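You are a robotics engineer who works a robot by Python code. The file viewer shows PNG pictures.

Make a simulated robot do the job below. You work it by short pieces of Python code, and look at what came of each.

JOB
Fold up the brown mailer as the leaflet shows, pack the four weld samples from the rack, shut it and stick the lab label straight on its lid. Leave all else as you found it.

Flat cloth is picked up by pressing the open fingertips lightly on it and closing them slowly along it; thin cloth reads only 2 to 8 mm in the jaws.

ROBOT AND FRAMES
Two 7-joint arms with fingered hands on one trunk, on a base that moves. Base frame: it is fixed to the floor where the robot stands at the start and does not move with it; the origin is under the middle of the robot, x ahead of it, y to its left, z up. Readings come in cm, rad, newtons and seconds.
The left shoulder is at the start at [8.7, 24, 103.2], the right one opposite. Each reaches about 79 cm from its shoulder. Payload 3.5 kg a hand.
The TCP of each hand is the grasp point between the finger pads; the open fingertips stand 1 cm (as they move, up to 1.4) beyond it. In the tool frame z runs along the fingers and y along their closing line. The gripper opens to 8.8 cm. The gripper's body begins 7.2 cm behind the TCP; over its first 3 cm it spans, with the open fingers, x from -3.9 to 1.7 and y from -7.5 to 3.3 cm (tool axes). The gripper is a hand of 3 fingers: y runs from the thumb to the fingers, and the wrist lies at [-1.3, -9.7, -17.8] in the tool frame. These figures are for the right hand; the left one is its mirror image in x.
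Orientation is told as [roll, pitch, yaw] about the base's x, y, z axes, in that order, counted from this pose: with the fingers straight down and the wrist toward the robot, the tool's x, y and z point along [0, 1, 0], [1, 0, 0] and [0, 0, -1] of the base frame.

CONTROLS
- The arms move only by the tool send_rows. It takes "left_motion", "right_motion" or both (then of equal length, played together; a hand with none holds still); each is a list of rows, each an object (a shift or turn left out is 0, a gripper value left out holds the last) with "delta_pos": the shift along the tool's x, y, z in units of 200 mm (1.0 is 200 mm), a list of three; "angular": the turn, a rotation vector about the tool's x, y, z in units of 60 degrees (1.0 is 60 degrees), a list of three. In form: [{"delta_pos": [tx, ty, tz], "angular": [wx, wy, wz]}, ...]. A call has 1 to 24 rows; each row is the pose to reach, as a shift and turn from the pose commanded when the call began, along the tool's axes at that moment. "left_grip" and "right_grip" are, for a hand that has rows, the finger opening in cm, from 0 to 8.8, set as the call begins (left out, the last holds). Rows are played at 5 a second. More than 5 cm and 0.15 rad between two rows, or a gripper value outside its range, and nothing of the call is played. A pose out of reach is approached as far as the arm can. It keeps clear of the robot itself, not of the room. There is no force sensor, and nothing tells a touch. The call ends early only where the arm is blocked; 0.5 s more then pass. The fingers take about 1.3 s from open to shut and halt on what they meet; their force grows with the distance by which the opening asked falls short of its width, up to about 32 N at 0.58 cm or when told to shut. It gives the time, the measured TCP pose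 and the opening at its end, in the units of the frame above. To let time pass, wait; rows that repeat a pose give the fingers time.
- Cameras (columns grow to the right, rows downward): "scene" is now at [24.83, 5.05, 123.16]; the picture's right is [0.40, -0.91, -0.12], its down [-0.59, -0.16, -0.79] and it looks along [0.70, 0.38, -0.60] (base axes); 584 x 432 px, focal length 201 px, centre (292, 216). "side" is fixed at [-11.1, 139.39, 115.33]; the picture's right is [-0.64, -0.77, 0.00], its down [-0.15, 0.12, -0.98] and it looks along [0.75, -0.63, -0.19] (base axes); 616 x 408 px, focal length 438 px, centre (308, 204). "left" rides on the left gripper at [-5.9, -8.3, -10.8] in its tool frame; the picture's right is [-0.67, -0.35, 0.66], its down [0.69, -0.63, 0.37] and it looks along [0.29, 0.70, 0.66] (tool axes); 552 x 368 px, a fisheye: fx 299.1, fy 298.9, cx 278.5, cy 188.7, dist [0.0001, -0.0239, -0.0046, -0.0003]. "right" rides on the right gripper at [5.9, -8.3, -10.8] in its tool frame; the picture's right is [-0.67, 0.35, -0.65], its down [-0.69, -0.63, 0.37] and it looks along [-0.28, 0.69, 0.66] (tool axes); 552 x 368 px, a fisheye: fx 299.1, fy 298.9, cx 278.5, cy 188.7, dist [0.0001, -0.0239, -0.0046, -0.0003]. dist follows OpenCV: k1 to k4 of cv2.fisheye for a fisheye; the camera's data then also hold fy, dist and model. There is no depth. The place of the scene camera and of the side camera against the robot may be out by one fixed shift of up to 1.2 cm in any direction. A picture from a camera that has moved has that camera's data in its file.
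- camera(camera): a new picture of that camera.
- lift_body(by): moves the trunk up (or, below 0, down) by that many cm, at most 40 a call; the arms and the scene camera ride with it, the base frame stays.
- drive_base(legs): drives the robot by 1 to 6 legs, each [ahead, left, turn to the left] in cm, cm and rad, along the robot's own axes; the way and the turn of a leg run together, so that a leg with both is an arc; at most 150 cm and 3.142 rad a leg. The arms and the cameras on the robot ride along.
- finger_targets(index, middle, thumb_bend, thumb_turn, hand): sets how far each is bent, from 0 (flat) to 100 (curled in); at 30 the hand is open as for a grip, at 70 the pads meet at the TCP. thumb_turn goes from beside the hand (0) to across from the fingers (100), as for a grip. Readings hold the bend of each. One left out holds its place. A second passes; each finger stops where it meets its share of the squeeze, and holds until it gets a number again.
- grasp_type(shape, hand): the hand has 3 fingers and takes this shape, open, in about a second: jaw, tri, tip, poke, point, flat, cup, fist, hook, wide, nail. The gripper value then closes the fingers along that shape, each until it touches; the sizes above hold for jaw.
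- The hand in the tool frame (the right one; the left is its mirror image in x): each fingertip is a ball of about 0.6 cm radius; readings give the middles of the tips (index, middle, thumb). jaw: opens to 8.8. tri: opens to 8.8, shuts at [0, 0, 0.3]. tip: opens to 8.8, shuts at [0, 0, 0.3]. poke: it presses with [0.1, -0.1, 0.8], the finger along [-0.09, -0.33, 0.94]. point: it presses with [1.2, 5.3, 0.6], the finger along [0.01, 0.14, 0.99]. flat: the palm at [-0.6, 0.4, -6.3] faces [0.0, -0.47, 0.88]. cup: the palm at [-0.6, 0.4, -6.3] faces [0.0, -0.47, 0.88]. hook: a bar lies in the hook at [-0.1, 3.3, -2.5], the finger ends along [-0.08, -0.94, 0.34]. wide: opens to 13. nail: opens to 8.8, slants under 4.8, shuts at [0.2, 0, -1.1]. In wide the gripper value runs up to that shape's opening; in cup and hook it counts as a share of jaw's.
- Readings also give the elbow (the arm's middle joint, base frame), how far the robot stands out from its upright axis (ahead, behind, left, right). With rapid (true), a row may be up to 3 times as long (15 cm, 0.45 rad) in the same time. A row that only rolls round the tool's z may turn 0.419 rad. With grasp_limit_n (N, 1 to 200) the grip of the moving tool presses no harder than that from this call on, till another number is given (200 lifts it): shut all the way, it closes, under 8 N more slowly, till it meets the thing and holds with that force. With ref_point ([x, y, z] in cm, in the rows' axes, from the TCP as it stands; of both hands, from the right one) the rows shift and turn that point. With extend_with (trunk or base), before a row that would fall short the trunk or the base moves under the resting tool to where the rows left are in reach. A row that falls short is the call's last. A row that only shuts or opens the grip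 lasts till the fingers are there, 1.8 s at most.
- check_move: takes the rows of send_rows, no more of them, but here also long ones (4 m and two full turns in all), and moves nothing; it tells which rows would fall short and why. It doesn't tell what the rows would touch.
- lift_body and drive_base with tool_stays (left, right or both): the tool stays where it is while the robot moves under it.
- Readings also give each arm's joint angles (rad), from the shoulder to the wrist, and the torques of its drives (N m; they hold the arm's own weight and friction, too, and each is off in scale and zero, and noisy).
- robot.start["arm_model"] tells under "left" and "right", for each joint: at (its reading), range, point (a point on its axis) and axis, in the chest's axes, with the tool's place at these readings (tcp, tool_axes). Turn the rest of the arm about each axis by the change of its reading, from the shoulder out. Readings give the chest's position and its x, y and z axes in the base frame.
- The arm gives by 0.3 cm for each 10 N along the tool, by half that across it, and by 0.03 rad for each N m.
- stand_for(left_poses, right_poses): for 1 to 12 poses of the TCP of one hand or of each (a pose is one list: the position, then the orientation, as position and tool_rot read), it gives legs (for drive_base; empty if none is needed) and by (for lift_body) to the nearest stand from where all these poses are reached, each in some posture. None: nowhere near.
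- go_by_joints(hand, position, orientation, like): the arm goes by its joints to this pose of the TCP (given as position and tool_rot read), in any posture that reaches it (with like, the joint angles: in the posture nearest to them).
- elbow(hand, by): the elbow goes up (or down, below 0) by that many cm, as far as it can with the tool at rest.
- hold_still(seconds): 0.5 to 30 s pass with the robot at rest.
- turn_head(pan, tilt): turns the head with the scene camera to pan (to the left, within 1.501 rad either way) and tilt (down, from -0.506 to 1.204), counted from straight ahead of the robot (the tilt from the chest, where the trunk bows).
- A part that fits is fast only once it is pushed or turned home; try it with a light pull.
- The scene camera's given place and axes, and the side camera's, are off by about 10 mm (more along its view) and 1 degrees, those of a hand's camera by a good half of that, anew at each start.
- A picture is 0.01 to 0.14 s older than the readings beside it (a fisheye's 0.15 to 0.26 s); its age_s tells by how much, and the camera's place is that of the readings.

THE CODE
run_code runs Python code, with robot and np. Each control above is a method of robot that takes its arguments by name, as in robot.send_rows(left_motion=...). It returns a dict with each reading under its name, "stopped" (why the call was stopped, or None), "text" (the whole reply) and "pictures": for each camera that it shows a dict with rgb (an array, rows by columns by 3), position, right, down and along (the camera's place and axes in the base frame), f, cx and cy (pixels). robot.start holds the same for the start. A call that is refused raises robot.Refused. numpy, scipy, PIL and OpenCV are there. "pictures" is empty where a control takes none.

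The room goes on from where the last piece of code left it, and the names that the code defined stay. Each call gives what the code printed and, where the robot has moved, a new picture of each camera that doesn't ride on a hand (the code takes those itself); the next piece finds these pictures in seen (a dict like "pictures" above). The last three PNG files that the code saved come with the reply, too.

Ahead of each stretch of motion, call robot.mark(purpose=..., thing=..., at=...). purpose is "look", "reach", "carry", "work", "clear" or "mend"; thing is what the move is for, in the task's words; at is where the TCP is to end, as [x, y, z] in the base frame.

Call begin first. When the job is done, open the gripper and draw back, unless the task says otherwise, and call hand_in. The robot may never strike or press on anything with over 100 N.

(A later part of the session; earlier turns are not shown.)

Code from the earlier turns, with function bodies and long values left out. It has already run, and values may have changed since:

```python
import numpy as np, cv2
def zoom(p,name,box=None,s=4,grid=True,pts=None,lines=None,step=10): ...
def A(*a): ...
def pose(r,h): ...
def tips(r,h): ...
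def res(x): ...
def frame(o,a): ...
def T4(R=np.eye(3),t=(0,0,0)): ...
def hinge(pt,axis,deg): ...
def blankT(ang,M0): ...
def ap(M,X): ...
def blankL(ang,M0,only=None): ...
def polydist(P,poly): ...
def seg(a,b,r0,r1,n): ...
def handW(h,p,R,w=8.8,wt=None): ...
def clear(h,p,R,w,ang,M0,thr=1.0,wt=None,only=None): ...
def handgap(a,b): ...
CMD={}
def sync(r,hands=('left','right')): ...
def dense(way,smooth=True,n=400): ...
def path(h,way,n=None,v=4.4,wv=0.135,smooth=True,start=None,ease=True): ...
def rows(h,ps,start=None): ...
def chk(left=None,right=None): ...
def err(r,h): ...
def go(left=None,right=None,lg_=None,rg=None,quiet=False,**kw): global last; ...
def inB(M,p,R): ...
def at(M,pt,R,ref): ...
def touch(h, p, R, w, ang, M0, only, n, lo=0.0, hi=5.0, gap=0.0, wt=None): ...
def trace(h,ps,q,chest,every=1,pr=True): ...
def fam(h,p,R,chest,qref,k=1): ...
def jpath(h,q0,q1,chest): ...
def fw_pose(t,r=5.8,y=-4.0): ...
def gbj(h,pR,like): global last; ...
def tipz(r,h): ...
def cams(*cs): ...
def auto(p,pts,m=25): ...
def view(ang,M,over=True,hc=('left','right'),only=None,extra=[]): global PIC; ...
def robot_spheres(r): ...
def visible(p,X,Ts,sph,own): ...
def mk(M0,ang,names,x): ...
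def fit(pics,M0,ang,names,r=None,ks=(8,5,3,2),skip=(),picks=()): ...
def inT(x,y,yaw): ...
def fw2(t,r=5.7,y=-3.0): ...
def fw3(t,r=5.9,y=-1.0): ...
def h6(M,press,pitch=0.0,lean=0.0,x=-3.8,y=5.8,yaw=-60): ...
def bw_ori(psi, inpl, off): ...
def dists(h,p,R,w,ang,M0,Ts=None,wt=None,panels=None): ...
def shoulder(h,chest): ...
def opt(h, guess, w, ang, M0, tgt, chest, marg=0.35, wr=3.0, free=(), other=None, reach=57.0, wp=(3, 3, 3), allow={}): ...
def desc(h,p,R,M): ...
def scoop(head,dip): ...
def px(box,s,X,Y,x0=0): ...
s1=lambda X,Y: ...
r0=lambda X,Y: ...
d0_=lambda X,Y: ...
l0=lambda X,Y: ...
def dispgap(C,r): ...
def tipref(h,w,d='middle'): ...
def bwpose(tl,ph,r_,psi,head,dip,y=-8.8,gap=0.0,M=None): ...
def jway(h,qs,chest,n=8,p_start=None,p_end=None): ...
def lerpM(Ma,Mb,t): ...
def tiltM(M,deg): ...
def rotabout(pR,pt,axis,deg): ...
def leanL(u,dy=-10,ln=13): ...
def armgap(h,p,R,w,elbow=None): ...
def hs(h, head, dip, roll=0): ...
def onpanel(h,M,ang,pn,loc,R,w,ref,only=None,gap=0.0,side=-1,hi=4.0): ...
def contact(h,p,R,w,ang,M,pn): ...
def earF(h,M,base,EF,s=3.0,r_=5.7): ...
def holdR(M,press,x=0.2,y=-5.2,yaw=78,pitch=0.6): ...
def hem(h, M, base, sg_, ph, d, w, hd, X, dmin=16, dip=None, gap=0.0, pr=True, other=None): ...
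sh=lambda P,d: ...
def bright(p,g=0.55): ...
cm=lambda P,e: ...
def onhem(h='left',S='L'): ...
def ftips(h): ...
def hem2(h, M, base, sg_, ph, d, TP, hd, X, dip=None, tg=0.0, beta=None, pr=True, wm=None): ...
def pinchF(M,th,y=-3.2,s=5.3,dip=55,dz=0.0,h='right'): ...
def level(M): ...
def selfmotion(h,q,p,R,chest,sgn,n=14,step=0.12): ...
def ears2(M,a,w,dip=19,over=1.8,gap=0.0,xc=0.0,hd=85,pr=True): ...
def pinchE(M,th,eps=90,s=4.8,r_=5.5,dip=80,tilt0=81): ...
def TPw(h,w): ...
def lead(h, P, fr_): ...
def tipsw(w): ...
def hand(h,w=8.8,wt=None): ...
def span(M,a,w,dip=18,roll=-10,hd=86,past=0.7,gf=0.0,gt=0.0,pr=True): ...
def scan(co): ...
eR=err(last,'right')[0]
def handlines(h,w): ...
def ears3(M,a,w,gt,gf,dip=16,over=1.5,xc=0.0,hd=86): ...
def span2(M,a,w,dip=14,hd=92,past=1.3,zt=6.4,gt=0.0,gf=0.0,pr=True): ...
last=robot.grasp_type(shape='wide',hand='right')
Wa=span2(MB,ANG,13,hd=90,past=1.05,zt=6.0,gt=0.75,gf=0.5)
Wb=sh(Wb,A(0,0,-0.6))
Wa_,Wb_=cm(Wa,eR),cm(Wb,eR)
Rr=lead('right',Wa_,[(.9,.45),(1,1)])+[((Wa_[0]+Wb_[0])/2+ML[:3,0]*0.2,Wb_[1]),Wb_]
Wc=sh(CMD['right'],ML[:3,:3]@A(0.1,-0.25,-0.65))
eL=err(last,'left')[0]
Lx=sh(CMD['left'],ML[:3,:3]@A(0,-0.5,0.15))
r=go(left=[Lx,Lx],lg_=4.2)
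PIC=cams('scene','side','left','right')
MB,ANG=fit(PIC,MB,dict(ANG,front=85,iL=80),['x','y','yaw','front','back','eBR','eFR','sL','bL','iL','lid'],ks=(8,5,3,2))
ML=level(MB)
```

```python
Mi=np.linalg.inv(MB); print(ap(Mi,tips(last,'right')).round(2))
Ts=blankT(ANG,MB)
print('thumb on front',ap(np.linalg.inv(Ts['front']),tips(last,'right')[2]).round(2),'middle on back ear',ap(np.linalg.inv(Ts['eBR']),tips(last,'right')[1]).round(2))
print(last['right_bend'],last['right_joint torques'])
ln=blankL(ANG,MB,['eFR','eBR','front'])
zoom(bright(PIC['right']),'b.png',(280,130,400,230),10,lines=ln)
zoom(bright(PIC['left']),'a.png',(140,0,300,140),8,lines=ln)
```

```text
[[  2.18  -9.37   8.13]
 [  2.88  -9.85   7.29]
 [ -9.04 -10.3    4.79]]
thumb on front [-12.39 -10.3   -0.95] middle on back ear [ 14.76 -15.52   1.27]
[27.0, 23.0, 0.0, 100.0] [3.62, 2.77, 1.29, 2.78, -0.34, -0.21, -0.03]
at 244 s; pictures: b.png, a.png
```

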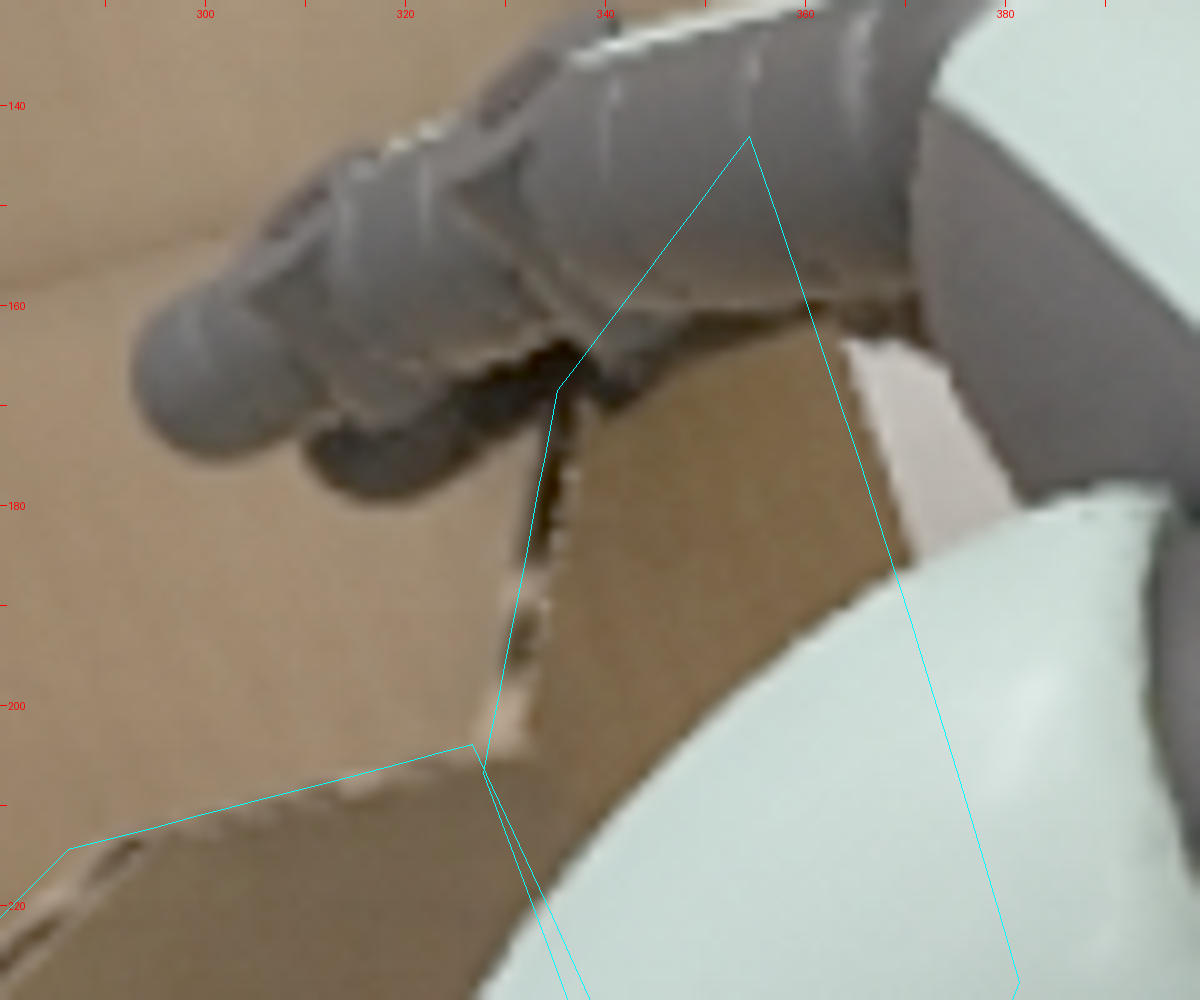

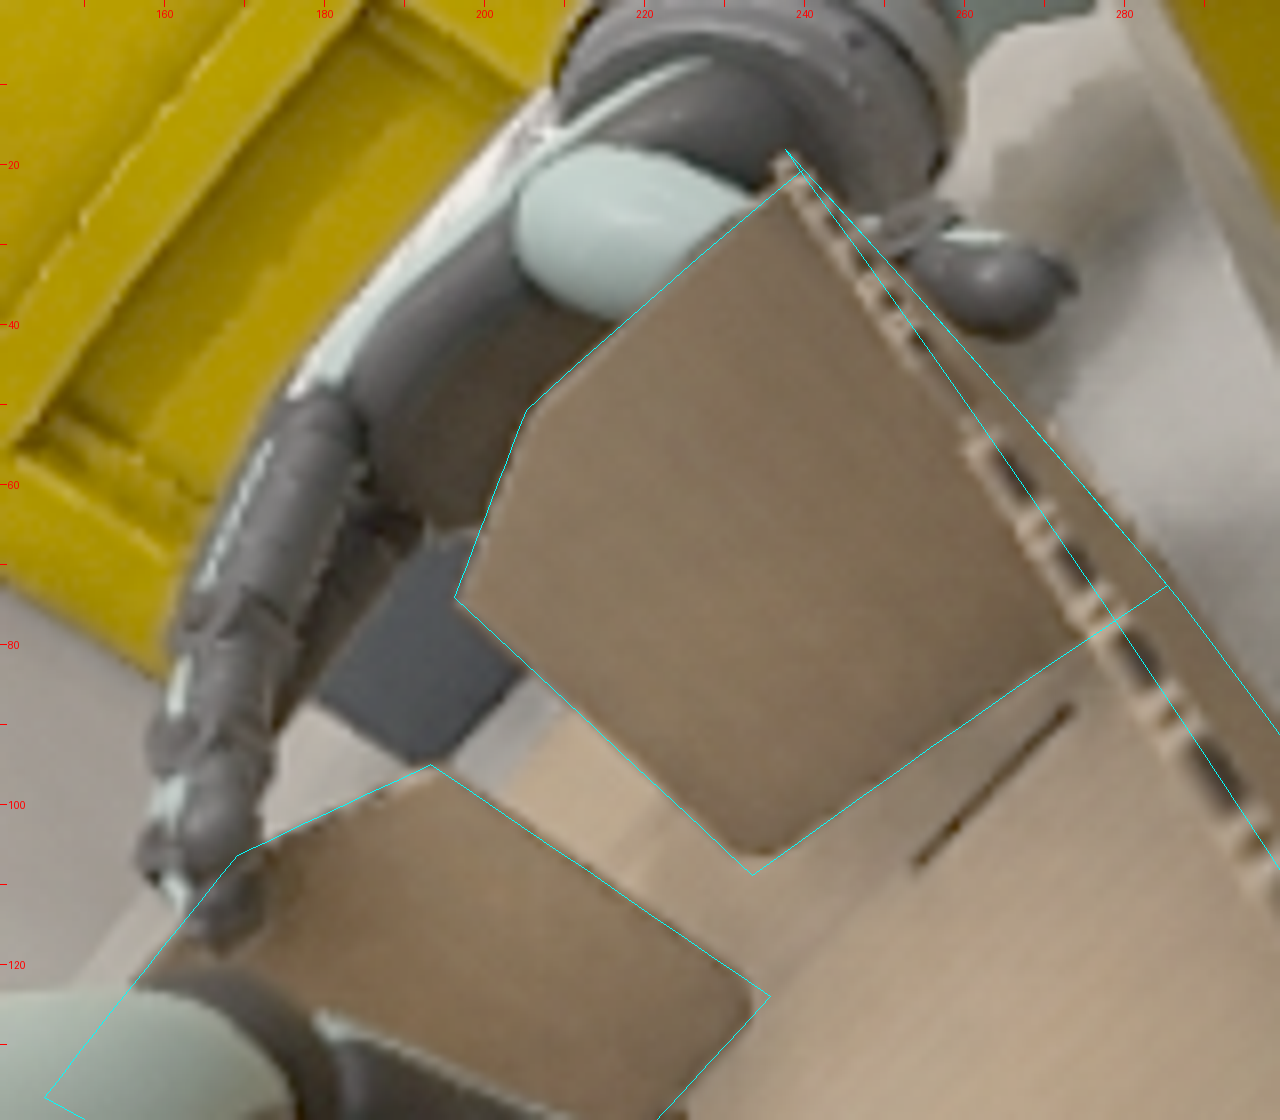

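```python
Wd=sh(CMD['right'],ML[:3,:3]@A(0.05,-0.2,-0.3))
robot.mark(purpose='work',thing='front wall of the brown mailer, pushed upright',at=[float(x) for x in Wd[0]])
r=go(right=[Wd,Wd,Wd],rg=9.1,grasp_limit_n=9)
print(err(r,'right')[0]-eR,r['right_joint torques'],r['left_gripper_width'],r['left_fingertips'])
PIC=cams('scene','side','left','right')
MB,ANG=fit(PIC,MB,dict(ANG,front=86),['x','y','yaw','front','back','eBR','eFR','sL','bL','iL','lid'],ks=(8,5,3,2)); ML=level(MB)
zoom(bright(PIC['left']),'a.png',(90,0,420,368),3.3)
zoom(bright(PIC['right']),'b.png',(40,90,430,368),3.3)
zoom(PIC['scene'],'c.png',(260,195,420,290),8,lines=blankL(ANG,MB))
```

```text
right t 245.5 err [-0.2   0.06  0.07] [ 0.51 -0.76 -0.03] w 8.78 q [0.093, 0.295, 0.23, 1.712, 2.222, -1.503, 0.244] tips [[0.51, 4.1, 0.48], [-0.69, 4.83, 0.29], [0.1, -4.47, 0.15]]
[0.14 0.2  0.01] [4.2, 3.51, 1.06, 2.81, -0.46, -0.16, -0.07] 4.2 [[-0.53, 2.66, 0.46], [0.88, 2.89, 0.3], [-0.01, -2.68, 0.26]]
in T [ 8.24 -5.11  0.1 ] rpy [ 0.    0.   13.17] {'front': 87.2, 'back': 90.1, 'eBR': 90.6, 'eFR': 81.0, 'eBL': 89.0, 'eFL': 89.0, 'lid': -0.3, 'sL': 86.6, 'bL': 73.6, 'iL': 67.4} med 0.46
at 246 s; pictures: scene, side, a.png, b.png, c.png
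```

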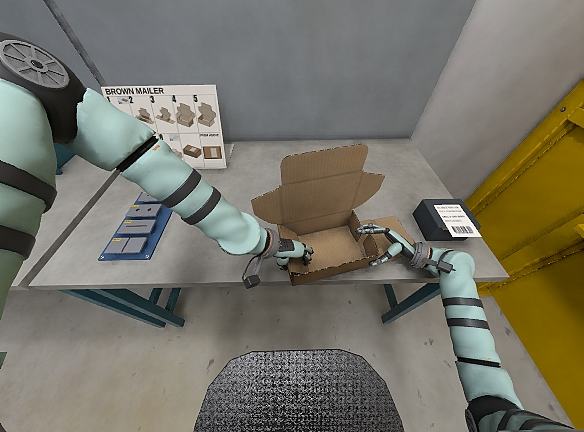

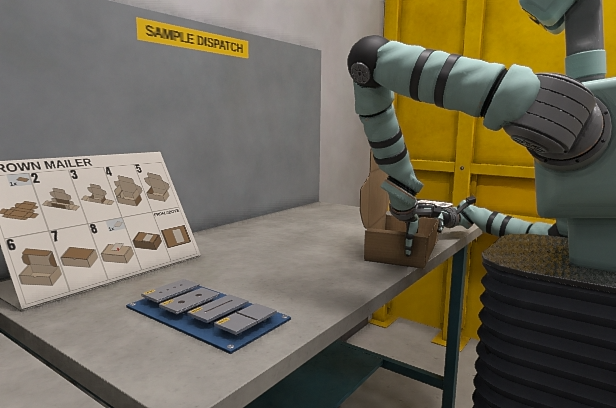

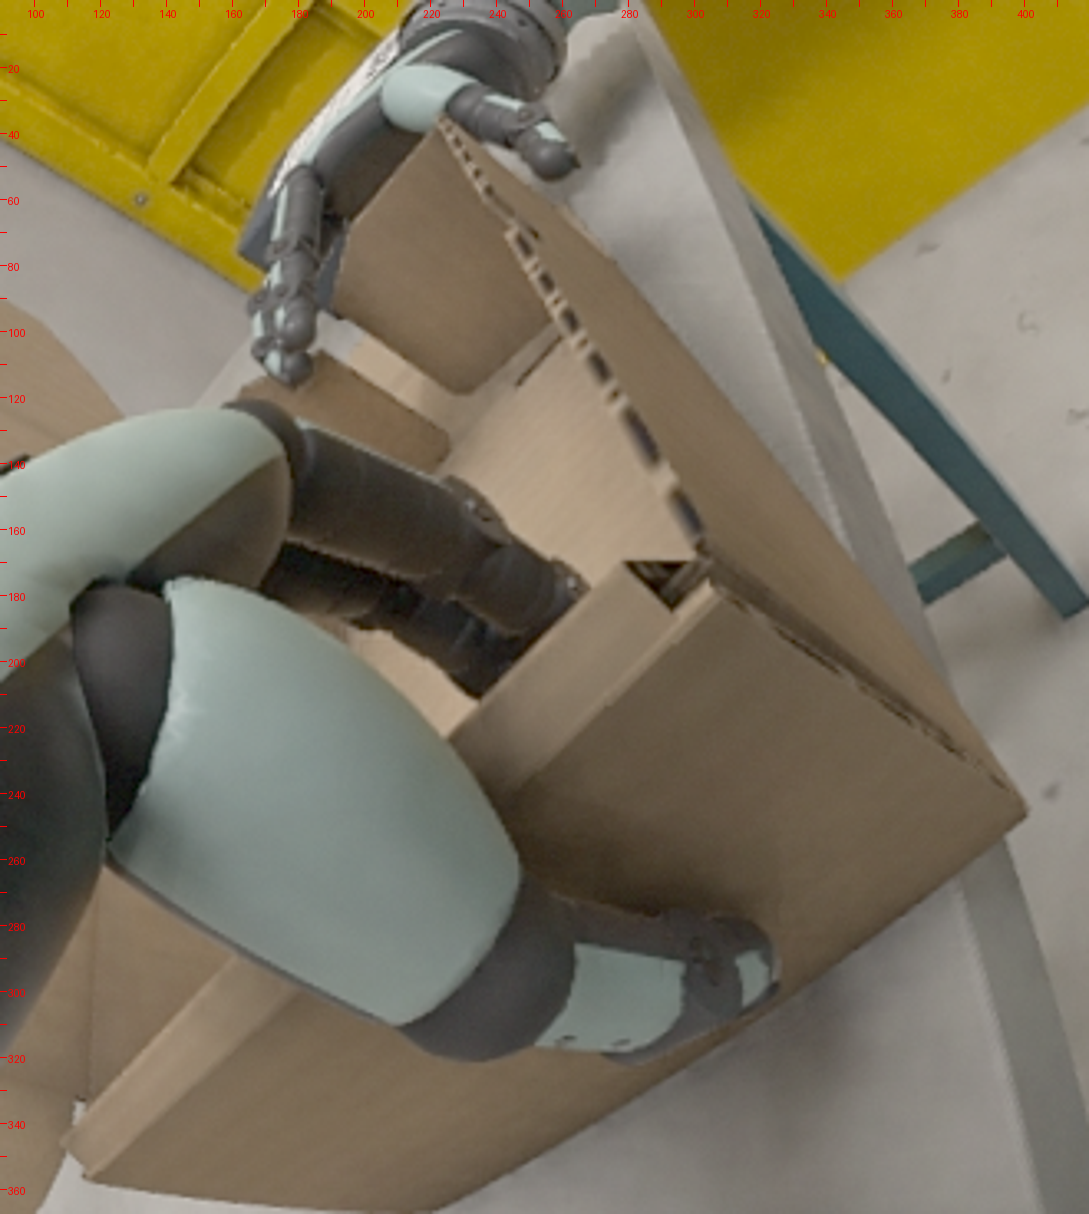

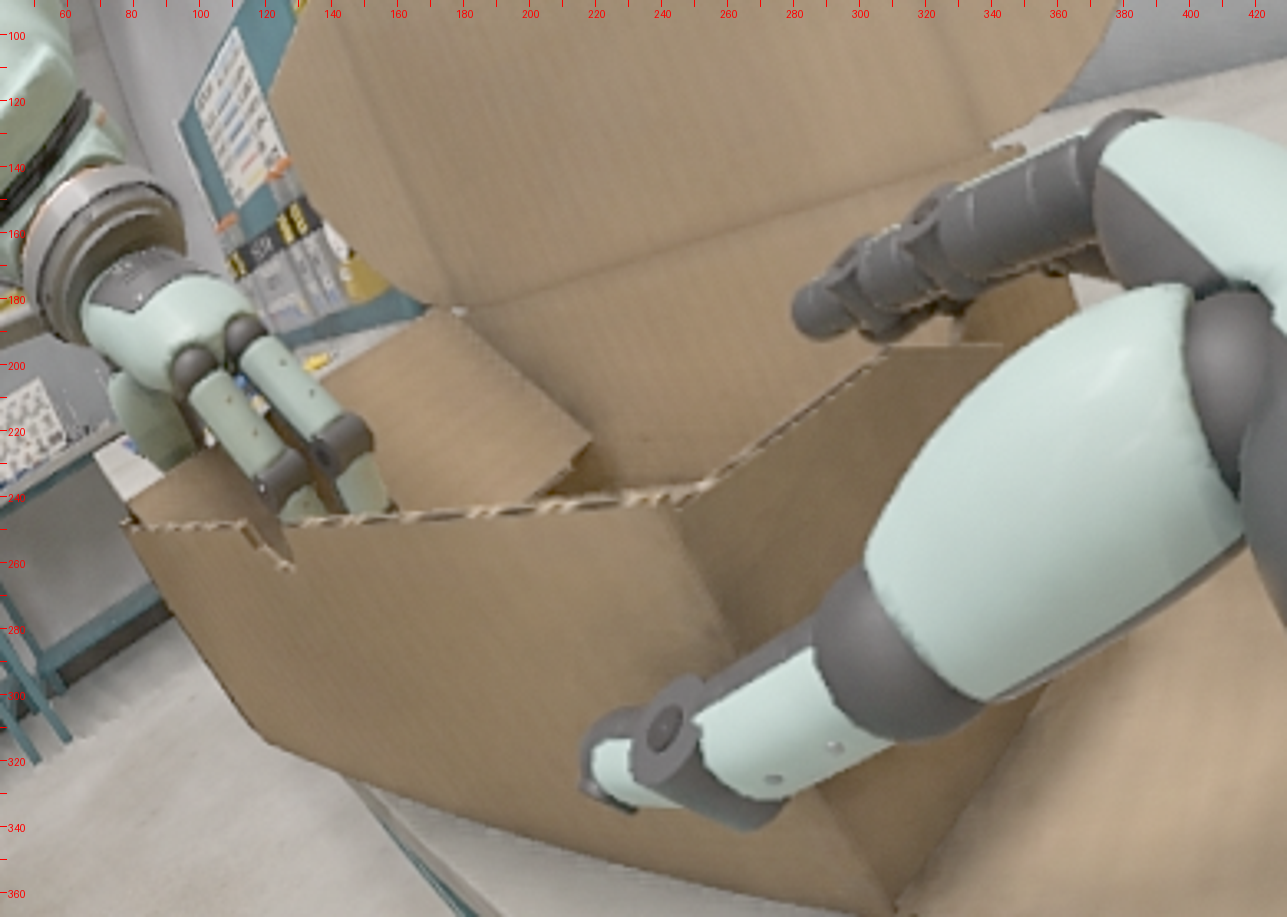

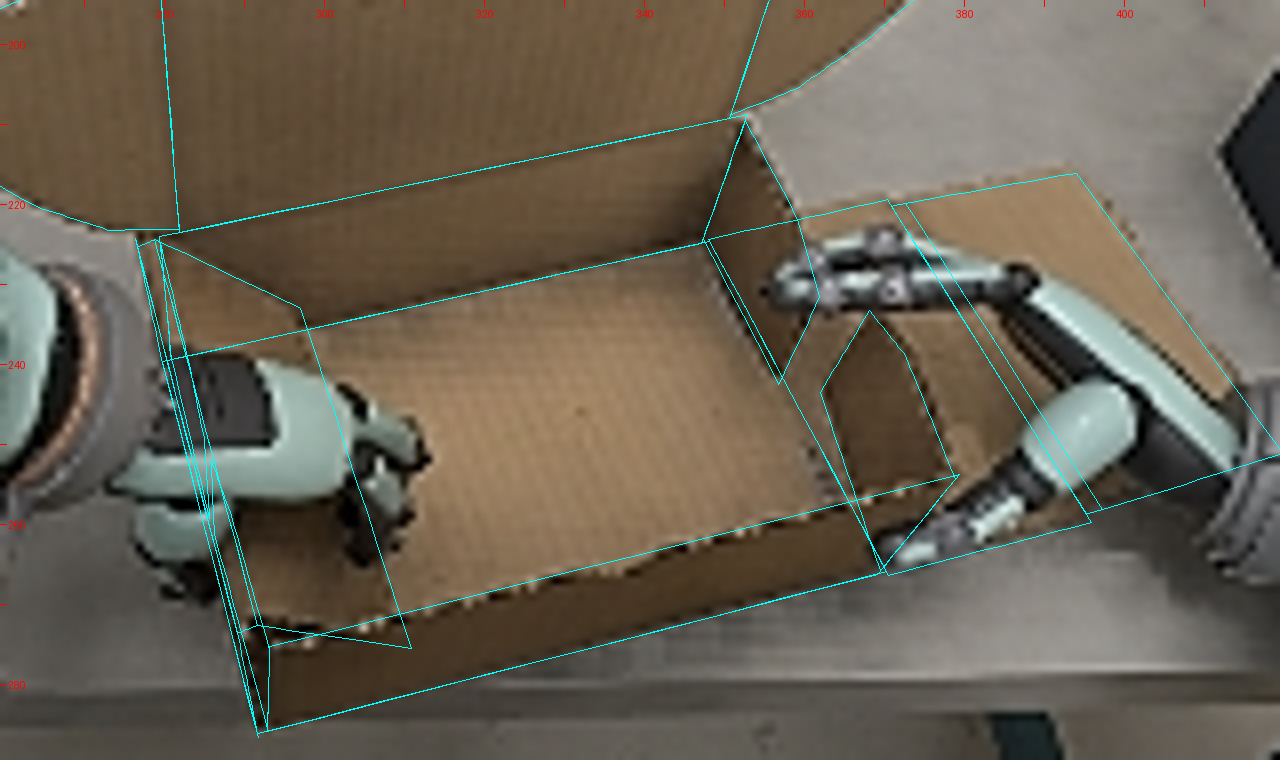

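```python
eL=err(last,'left')[0]; onhem(); print(desc('left',*pose(last,'left'),ML),ap(np.linalg.inv(ML),pose(last,'left')[0]))
Rrel=ML[:3,:3].T@CMD['left'][1]
S3=at(ML,A(-3.2,11.15,3.1),Rrel,A(0,0,0.3))
L=lead('left',cm(S3,eL),[(.45,.3),(.85,.7),(1,1),(1,1)])
c=chk(left=L)
if 'every row' in c['text']:
    robot.mark(purpose='work',thing='left inner wall of the brown mailer',at=[float(x) for x in S3[0]])
    r=go(left=L,lg_=0.0,grasp_limit_n=14)
    print(r['right_gripper_width'],r['right_fingertips'],r['left_joint torques'])
    PIC=cams('scene','side','left','right')
    MB,ANG=fit(PIC,MB,dict(ANG,bL=85,iL=85,sL=89),['x','y','yaw','front','back','eBR','eFR','sL','bL','iL','lid'],ks=(8,5,3,2)); ML=level(MB); onhem()
    zoom(bright(PIC['left']),'a.png',(90,0,420,368),3.3)
    zoom(bright(PIC['right']),'b.png',(40,90,430,368),3.3)
    zoom(PIC['scene'],'c.png',(260,195,420,290),8)
```

```text
tips on inner [[-3.99, 6.27, -0.14], [-2.57, 6.24, -0.38]] thumb on outer [-3.71  3.57 -0.68]
('head -87 dip 86 y', array([ 0.05, -1.  ,  0.07]), 'wr', array([ 1., 14., 21.])) [-3.58  9.63  3.96]
every row is in reach
left fingertips at the last pose, as now bent (base frame): [[52.2, 50.1, 83.4], [53.5, 50.6, 83.5], [50.0, 55.0, 83.1]]
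left t 246.9 err [-0.03  0.05  0.13] [0.22 0.06 0.1 ] w 2.98 q [2.023, 0.625, -2.342, 2.098, 2.621, 0.375, -0.986] tips [[-0.52, 1.89, 0.32], [0.88, 2.0, 0.25], [-0.08, -1.65, 0.15]]
9.12 [[0.5, 4.9, 0.17], [-0.97, 5.19, 0.16], [0.01, -5.07, -0.02]] [9.9, 2.29, 2.38, -0.5, -0.13, 0.35, 0.1]
in T [ 8.93 -4.35  0.1 ] rpy [ 0.   0.  15.4] {'front': 84.3, 'back': 88.4, 'eBR': 80.3, 'eFR': 81.4, 'eBL': 89.0, 'eFL': 89.0, 'lid': 0.9, 'sL': 90.2, 'bL': 83.4, 'iL': 83.5} med 0.64
tips on inner [[-4.16, 5.0, -0.59], [-2.76, 4.94, -0.7]] thumb on outer [-3.74  3.27 -1.19]
at 248 s; pictures: scene, side, a.png, b.png, c.png
```

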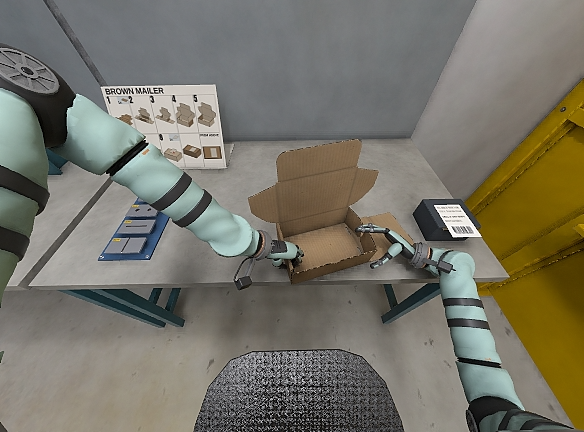

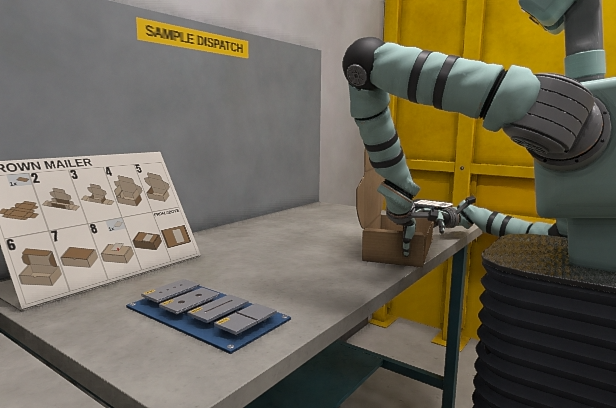

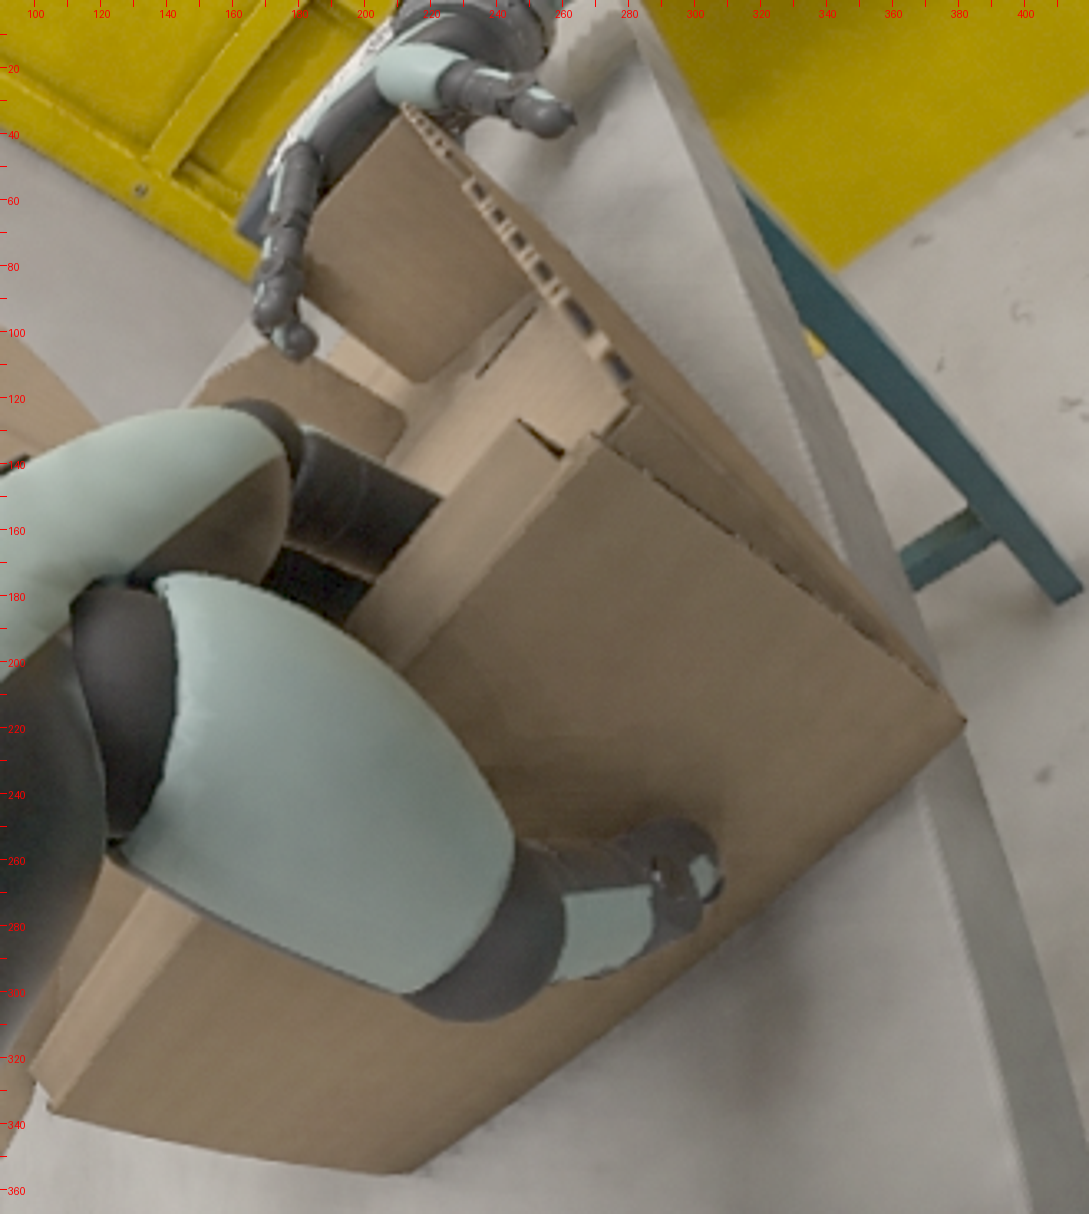

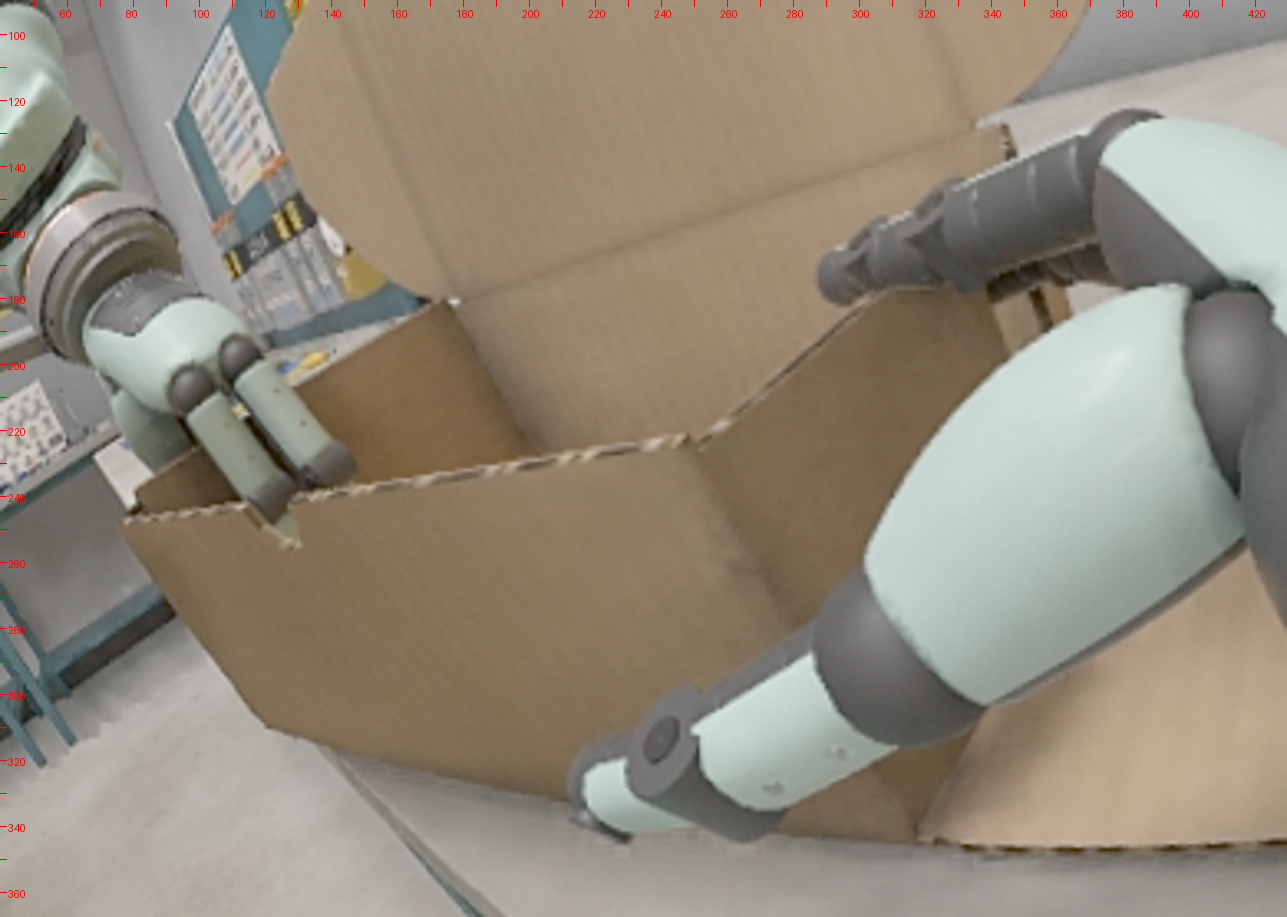

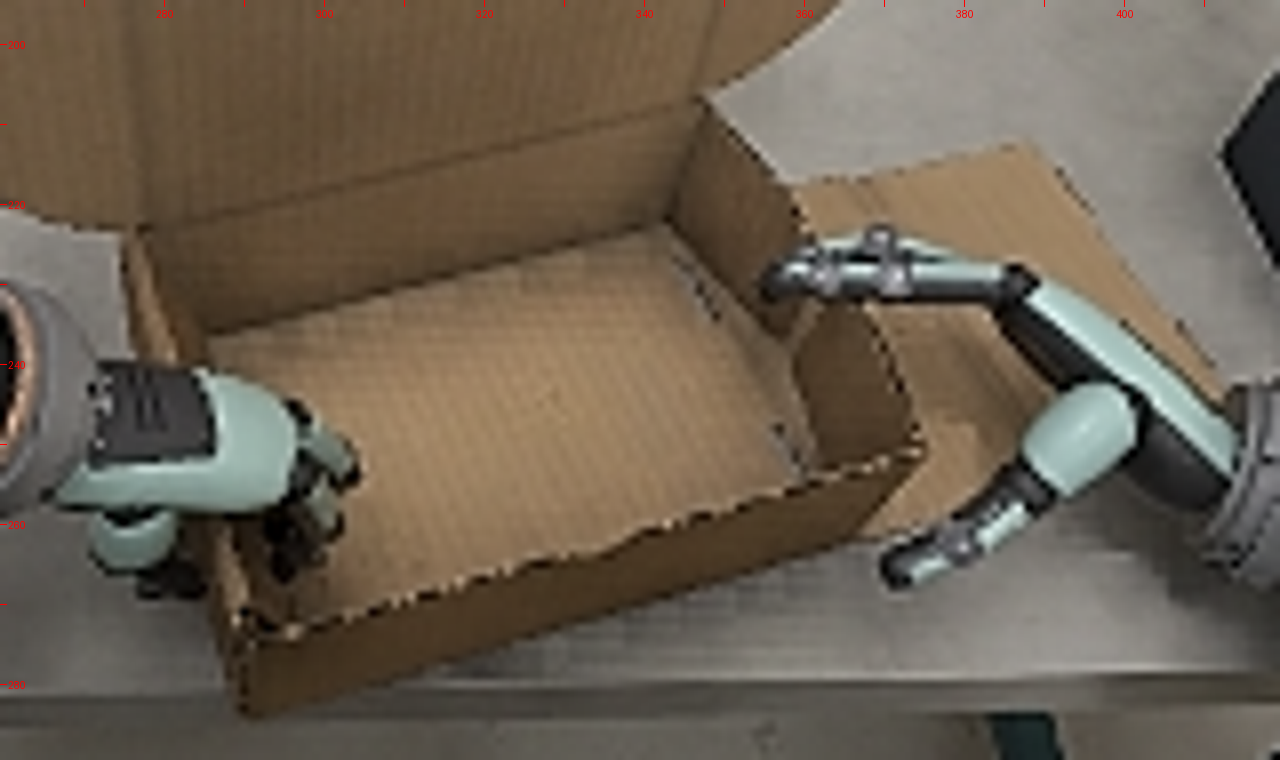

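```python
TPl=ftips('left'); print(TPl)
pl,Rl=pose(last,'left'); Wt=np.array(TPl)@Rl.T+CMD['left'][0]+0*pl
print(ap(np.linalg.inv(MB),Wt).round(2))
PIC=cams('scene','side','left','right')
zoom(PIC['scene'],'a.png',(265,215,315,290),16)
zoom(bright(PIC['left']),'b.png',(190,100,330,240),9,lines=blankL(ANG,MB,['sL','bL','iL','front','eFL']))
zoom(bright(PIC['right']),'c.png',(60,160,230,270),7,lines=blankL(ANG,MB,['sL','bL','iL','front','back']))
```

```text
[[-0.33  1.34  0.24]
 [ 1.01  1.4   0.15]
 [ 0.13 -0.91 -0.01]]
[[-3.97  9.53  3.25]
 [-2.63  9.48  3.34]
 [-3.52 11.79  3.35]]
at 248 s; pictures: scene, side, a.png, b.png, c.png
```

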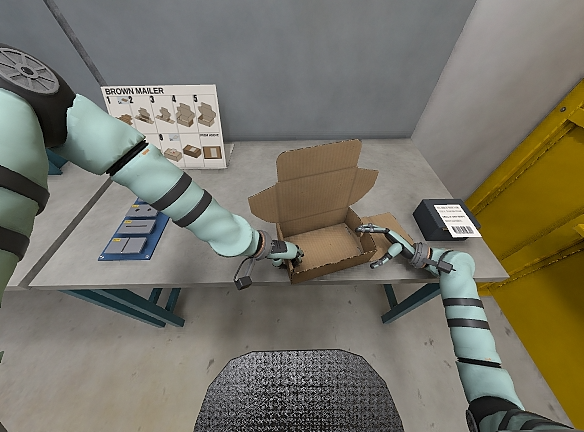

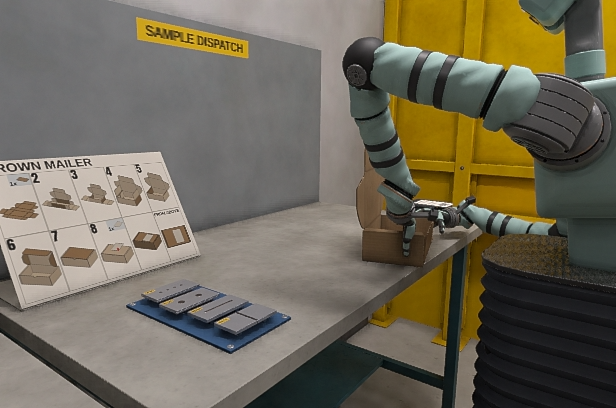

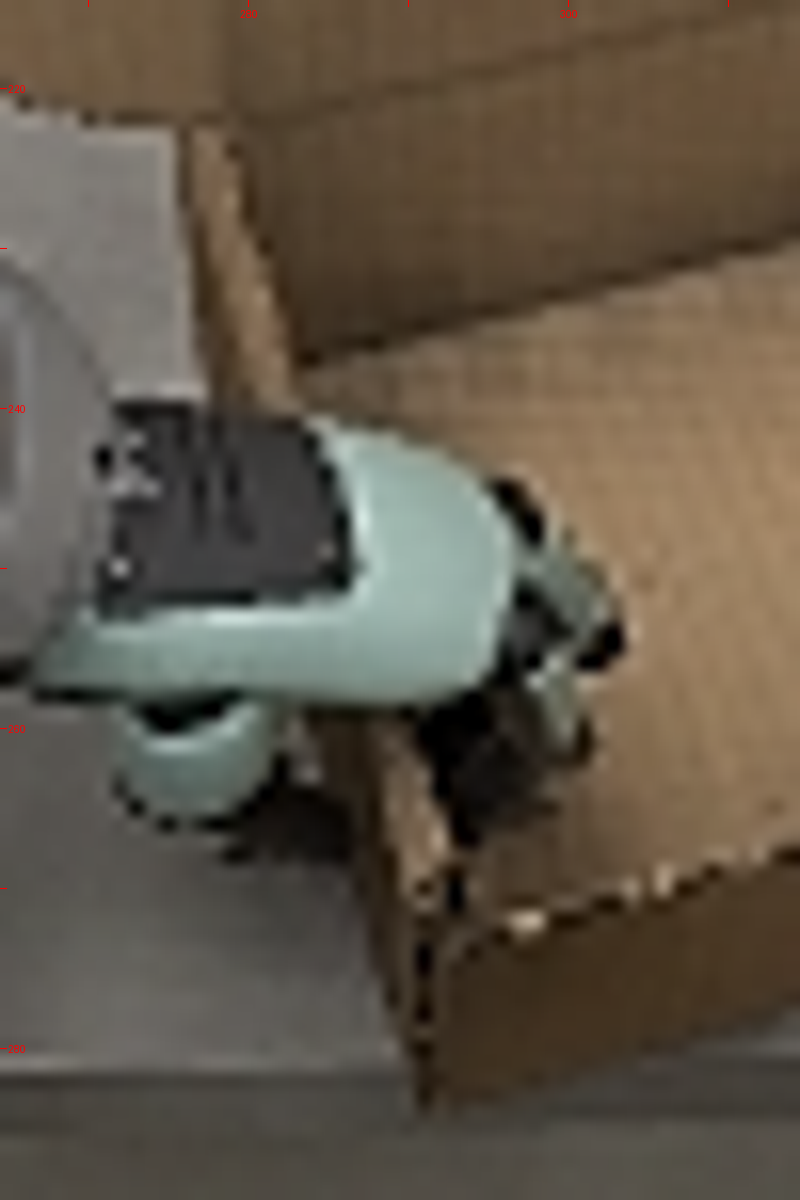

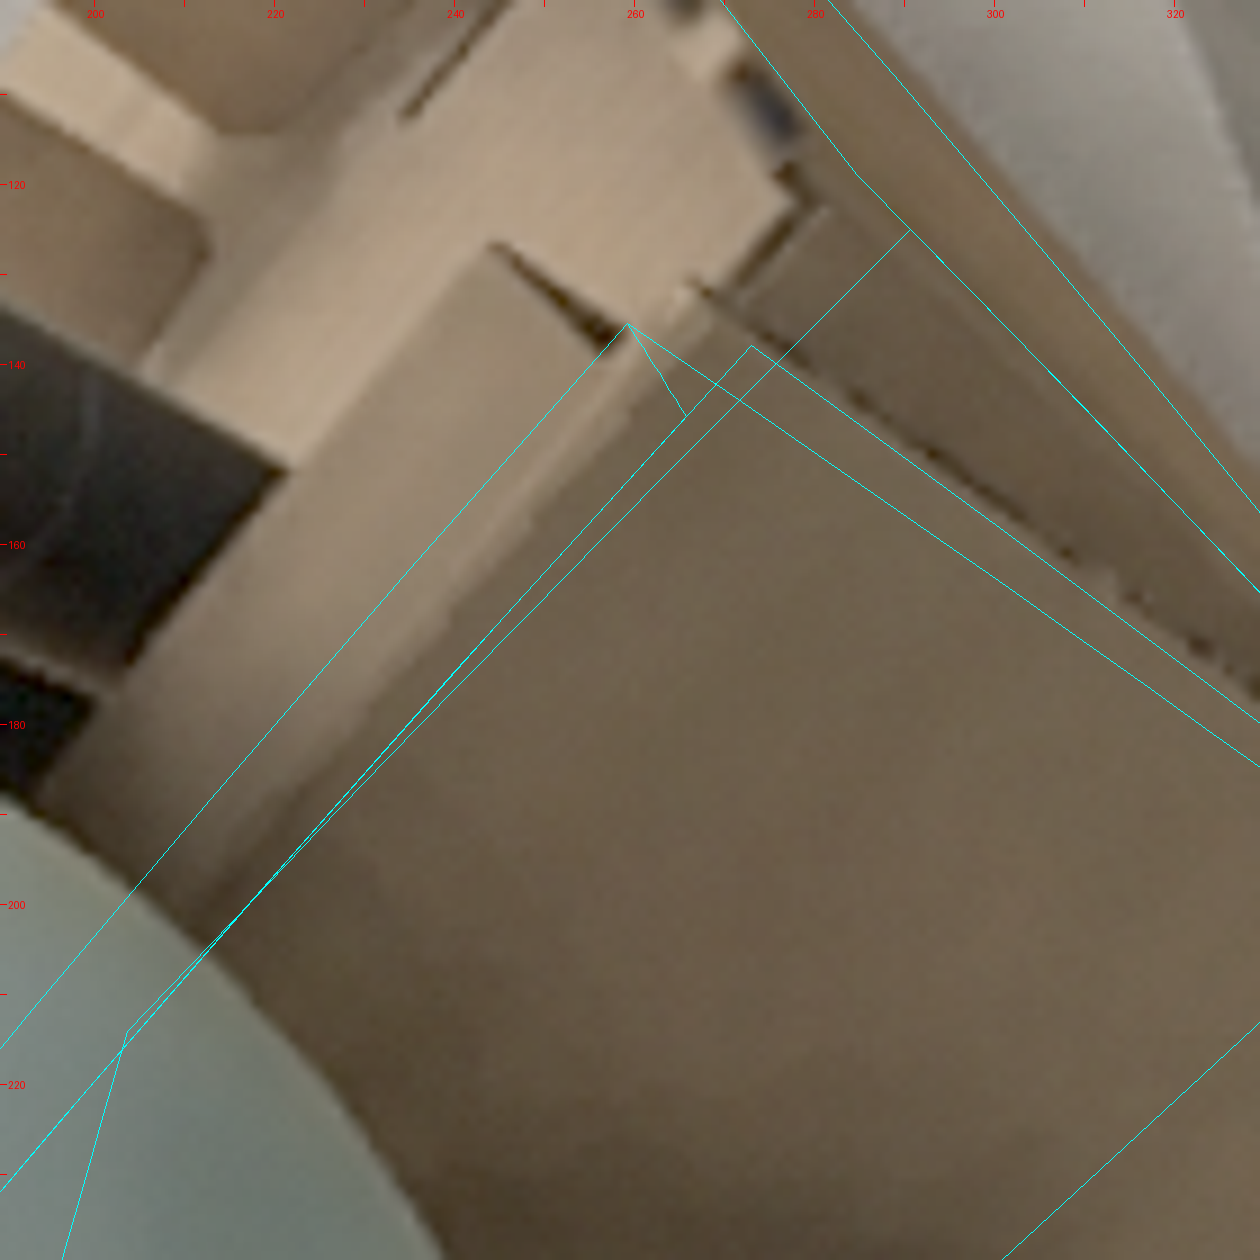

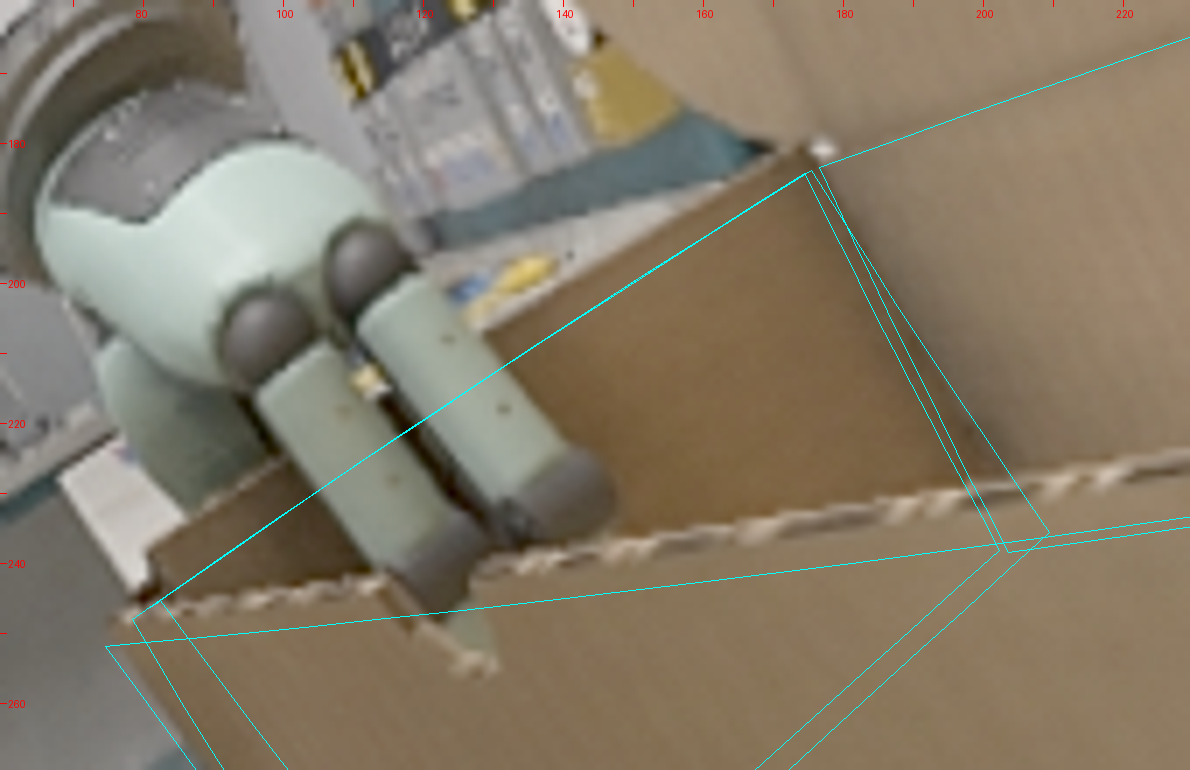

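```python
Lx=sh(CMD['left'],ML[:3,:3]@A(0,0.15,0.0))
r=go(left=[Lx,Lx,Lx],lg_=0.0,grasp_limit_n=200)
print(r['text'])
PIC=cams('scene','side','left','right')
print(ftips('left'))
zoom(PIC['scene'],'a.png',(265,215,315,290),16)
zoom(bright(PIC['left']),'b.png',(90,0,420,368),3.3)
zoom(bright(PIC['right']),'c.png',(60,160,230,270),7)
```

```text
left t 249.0 err [ 0.19  0.12 -0.05] [0.22 0.06 0.16] w 1.13 q [2.026, 0.623, -2.346, 2.105, 2.621, 0.382, -0.988] tips [[-0.58, 1.01, 0.19], [0.94, 1.09, 0.21], [-0.05, -0.58, 0.01]]
clock: 249.0
left_position: [51.29, 52.84, 83.5]
left_tool_rot: [0.001, -0.066, -1.059]
left_gripper_width: 1.13
left_shape: jaw
left_bend: [68.0, 67.0, 67.0, 100.0]
left_fingertips: [[-0.58, 1.01, 0.19], [0.94, 1.09, 0.21], [-0.05, -0.58, 0.01]]
left_joint angles: [2.026, 0.623, -2.346, 2.105, 2.621, 0.382, -0.988]
left_joint torques: [9.55, 2.54, 2.57, -0.16, -0.14, 0.23, 0.11]
left_elbow: [43.33, 77.78, 125.41]
right_position: [59.73, 33.62, 86.01]
right_tool_rot: [1.321, -0.247, 0.454]
right_gripper_width: 9.13
right_shape: wide
right_bend: [30.0, 29.0, 38.0, 97.0]
right_fingertips: [[0.5, 4.9, 0.17], [-0.88, 5.09, 0.34], [0.01, -5.07, -0.02]]
right_joint angles: [0.091, 0.298, 0.229, 1.714, 2.217, -1.499, 0.255]
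right_joint torques: [5.35, 2.78, 1.67, 4.16, 0.58, 0.15, -0.16]
right_elbow: [29.35, 11.68, 85.29]
left joints allow a turn about the tool's z of: [4.538, -0.524]
trunk travel left (down, up): [-22.3, 23.2]
robot x, y, heading: [15.06, 42.22, 0.236]
stands out: [48.6, 25.9, 33.6, 44.0]
chest position: [16.39, 42.88, 114.63]
chest axes: [[0.9621, 0.2313, -0.1445], [-0.2336, 0.9723, 0.0007], [0.1407, 0.0331, 0.9895]]
head pan, tilt: [0.0, 0.75]
[[-0.46  1.02  0.12]
 [ 0.97  1.13  0.13]
 [-0.03 -0.56 -0.09]]
at 249 s; pictures: scene, side, a.png, b.png, c.png
```

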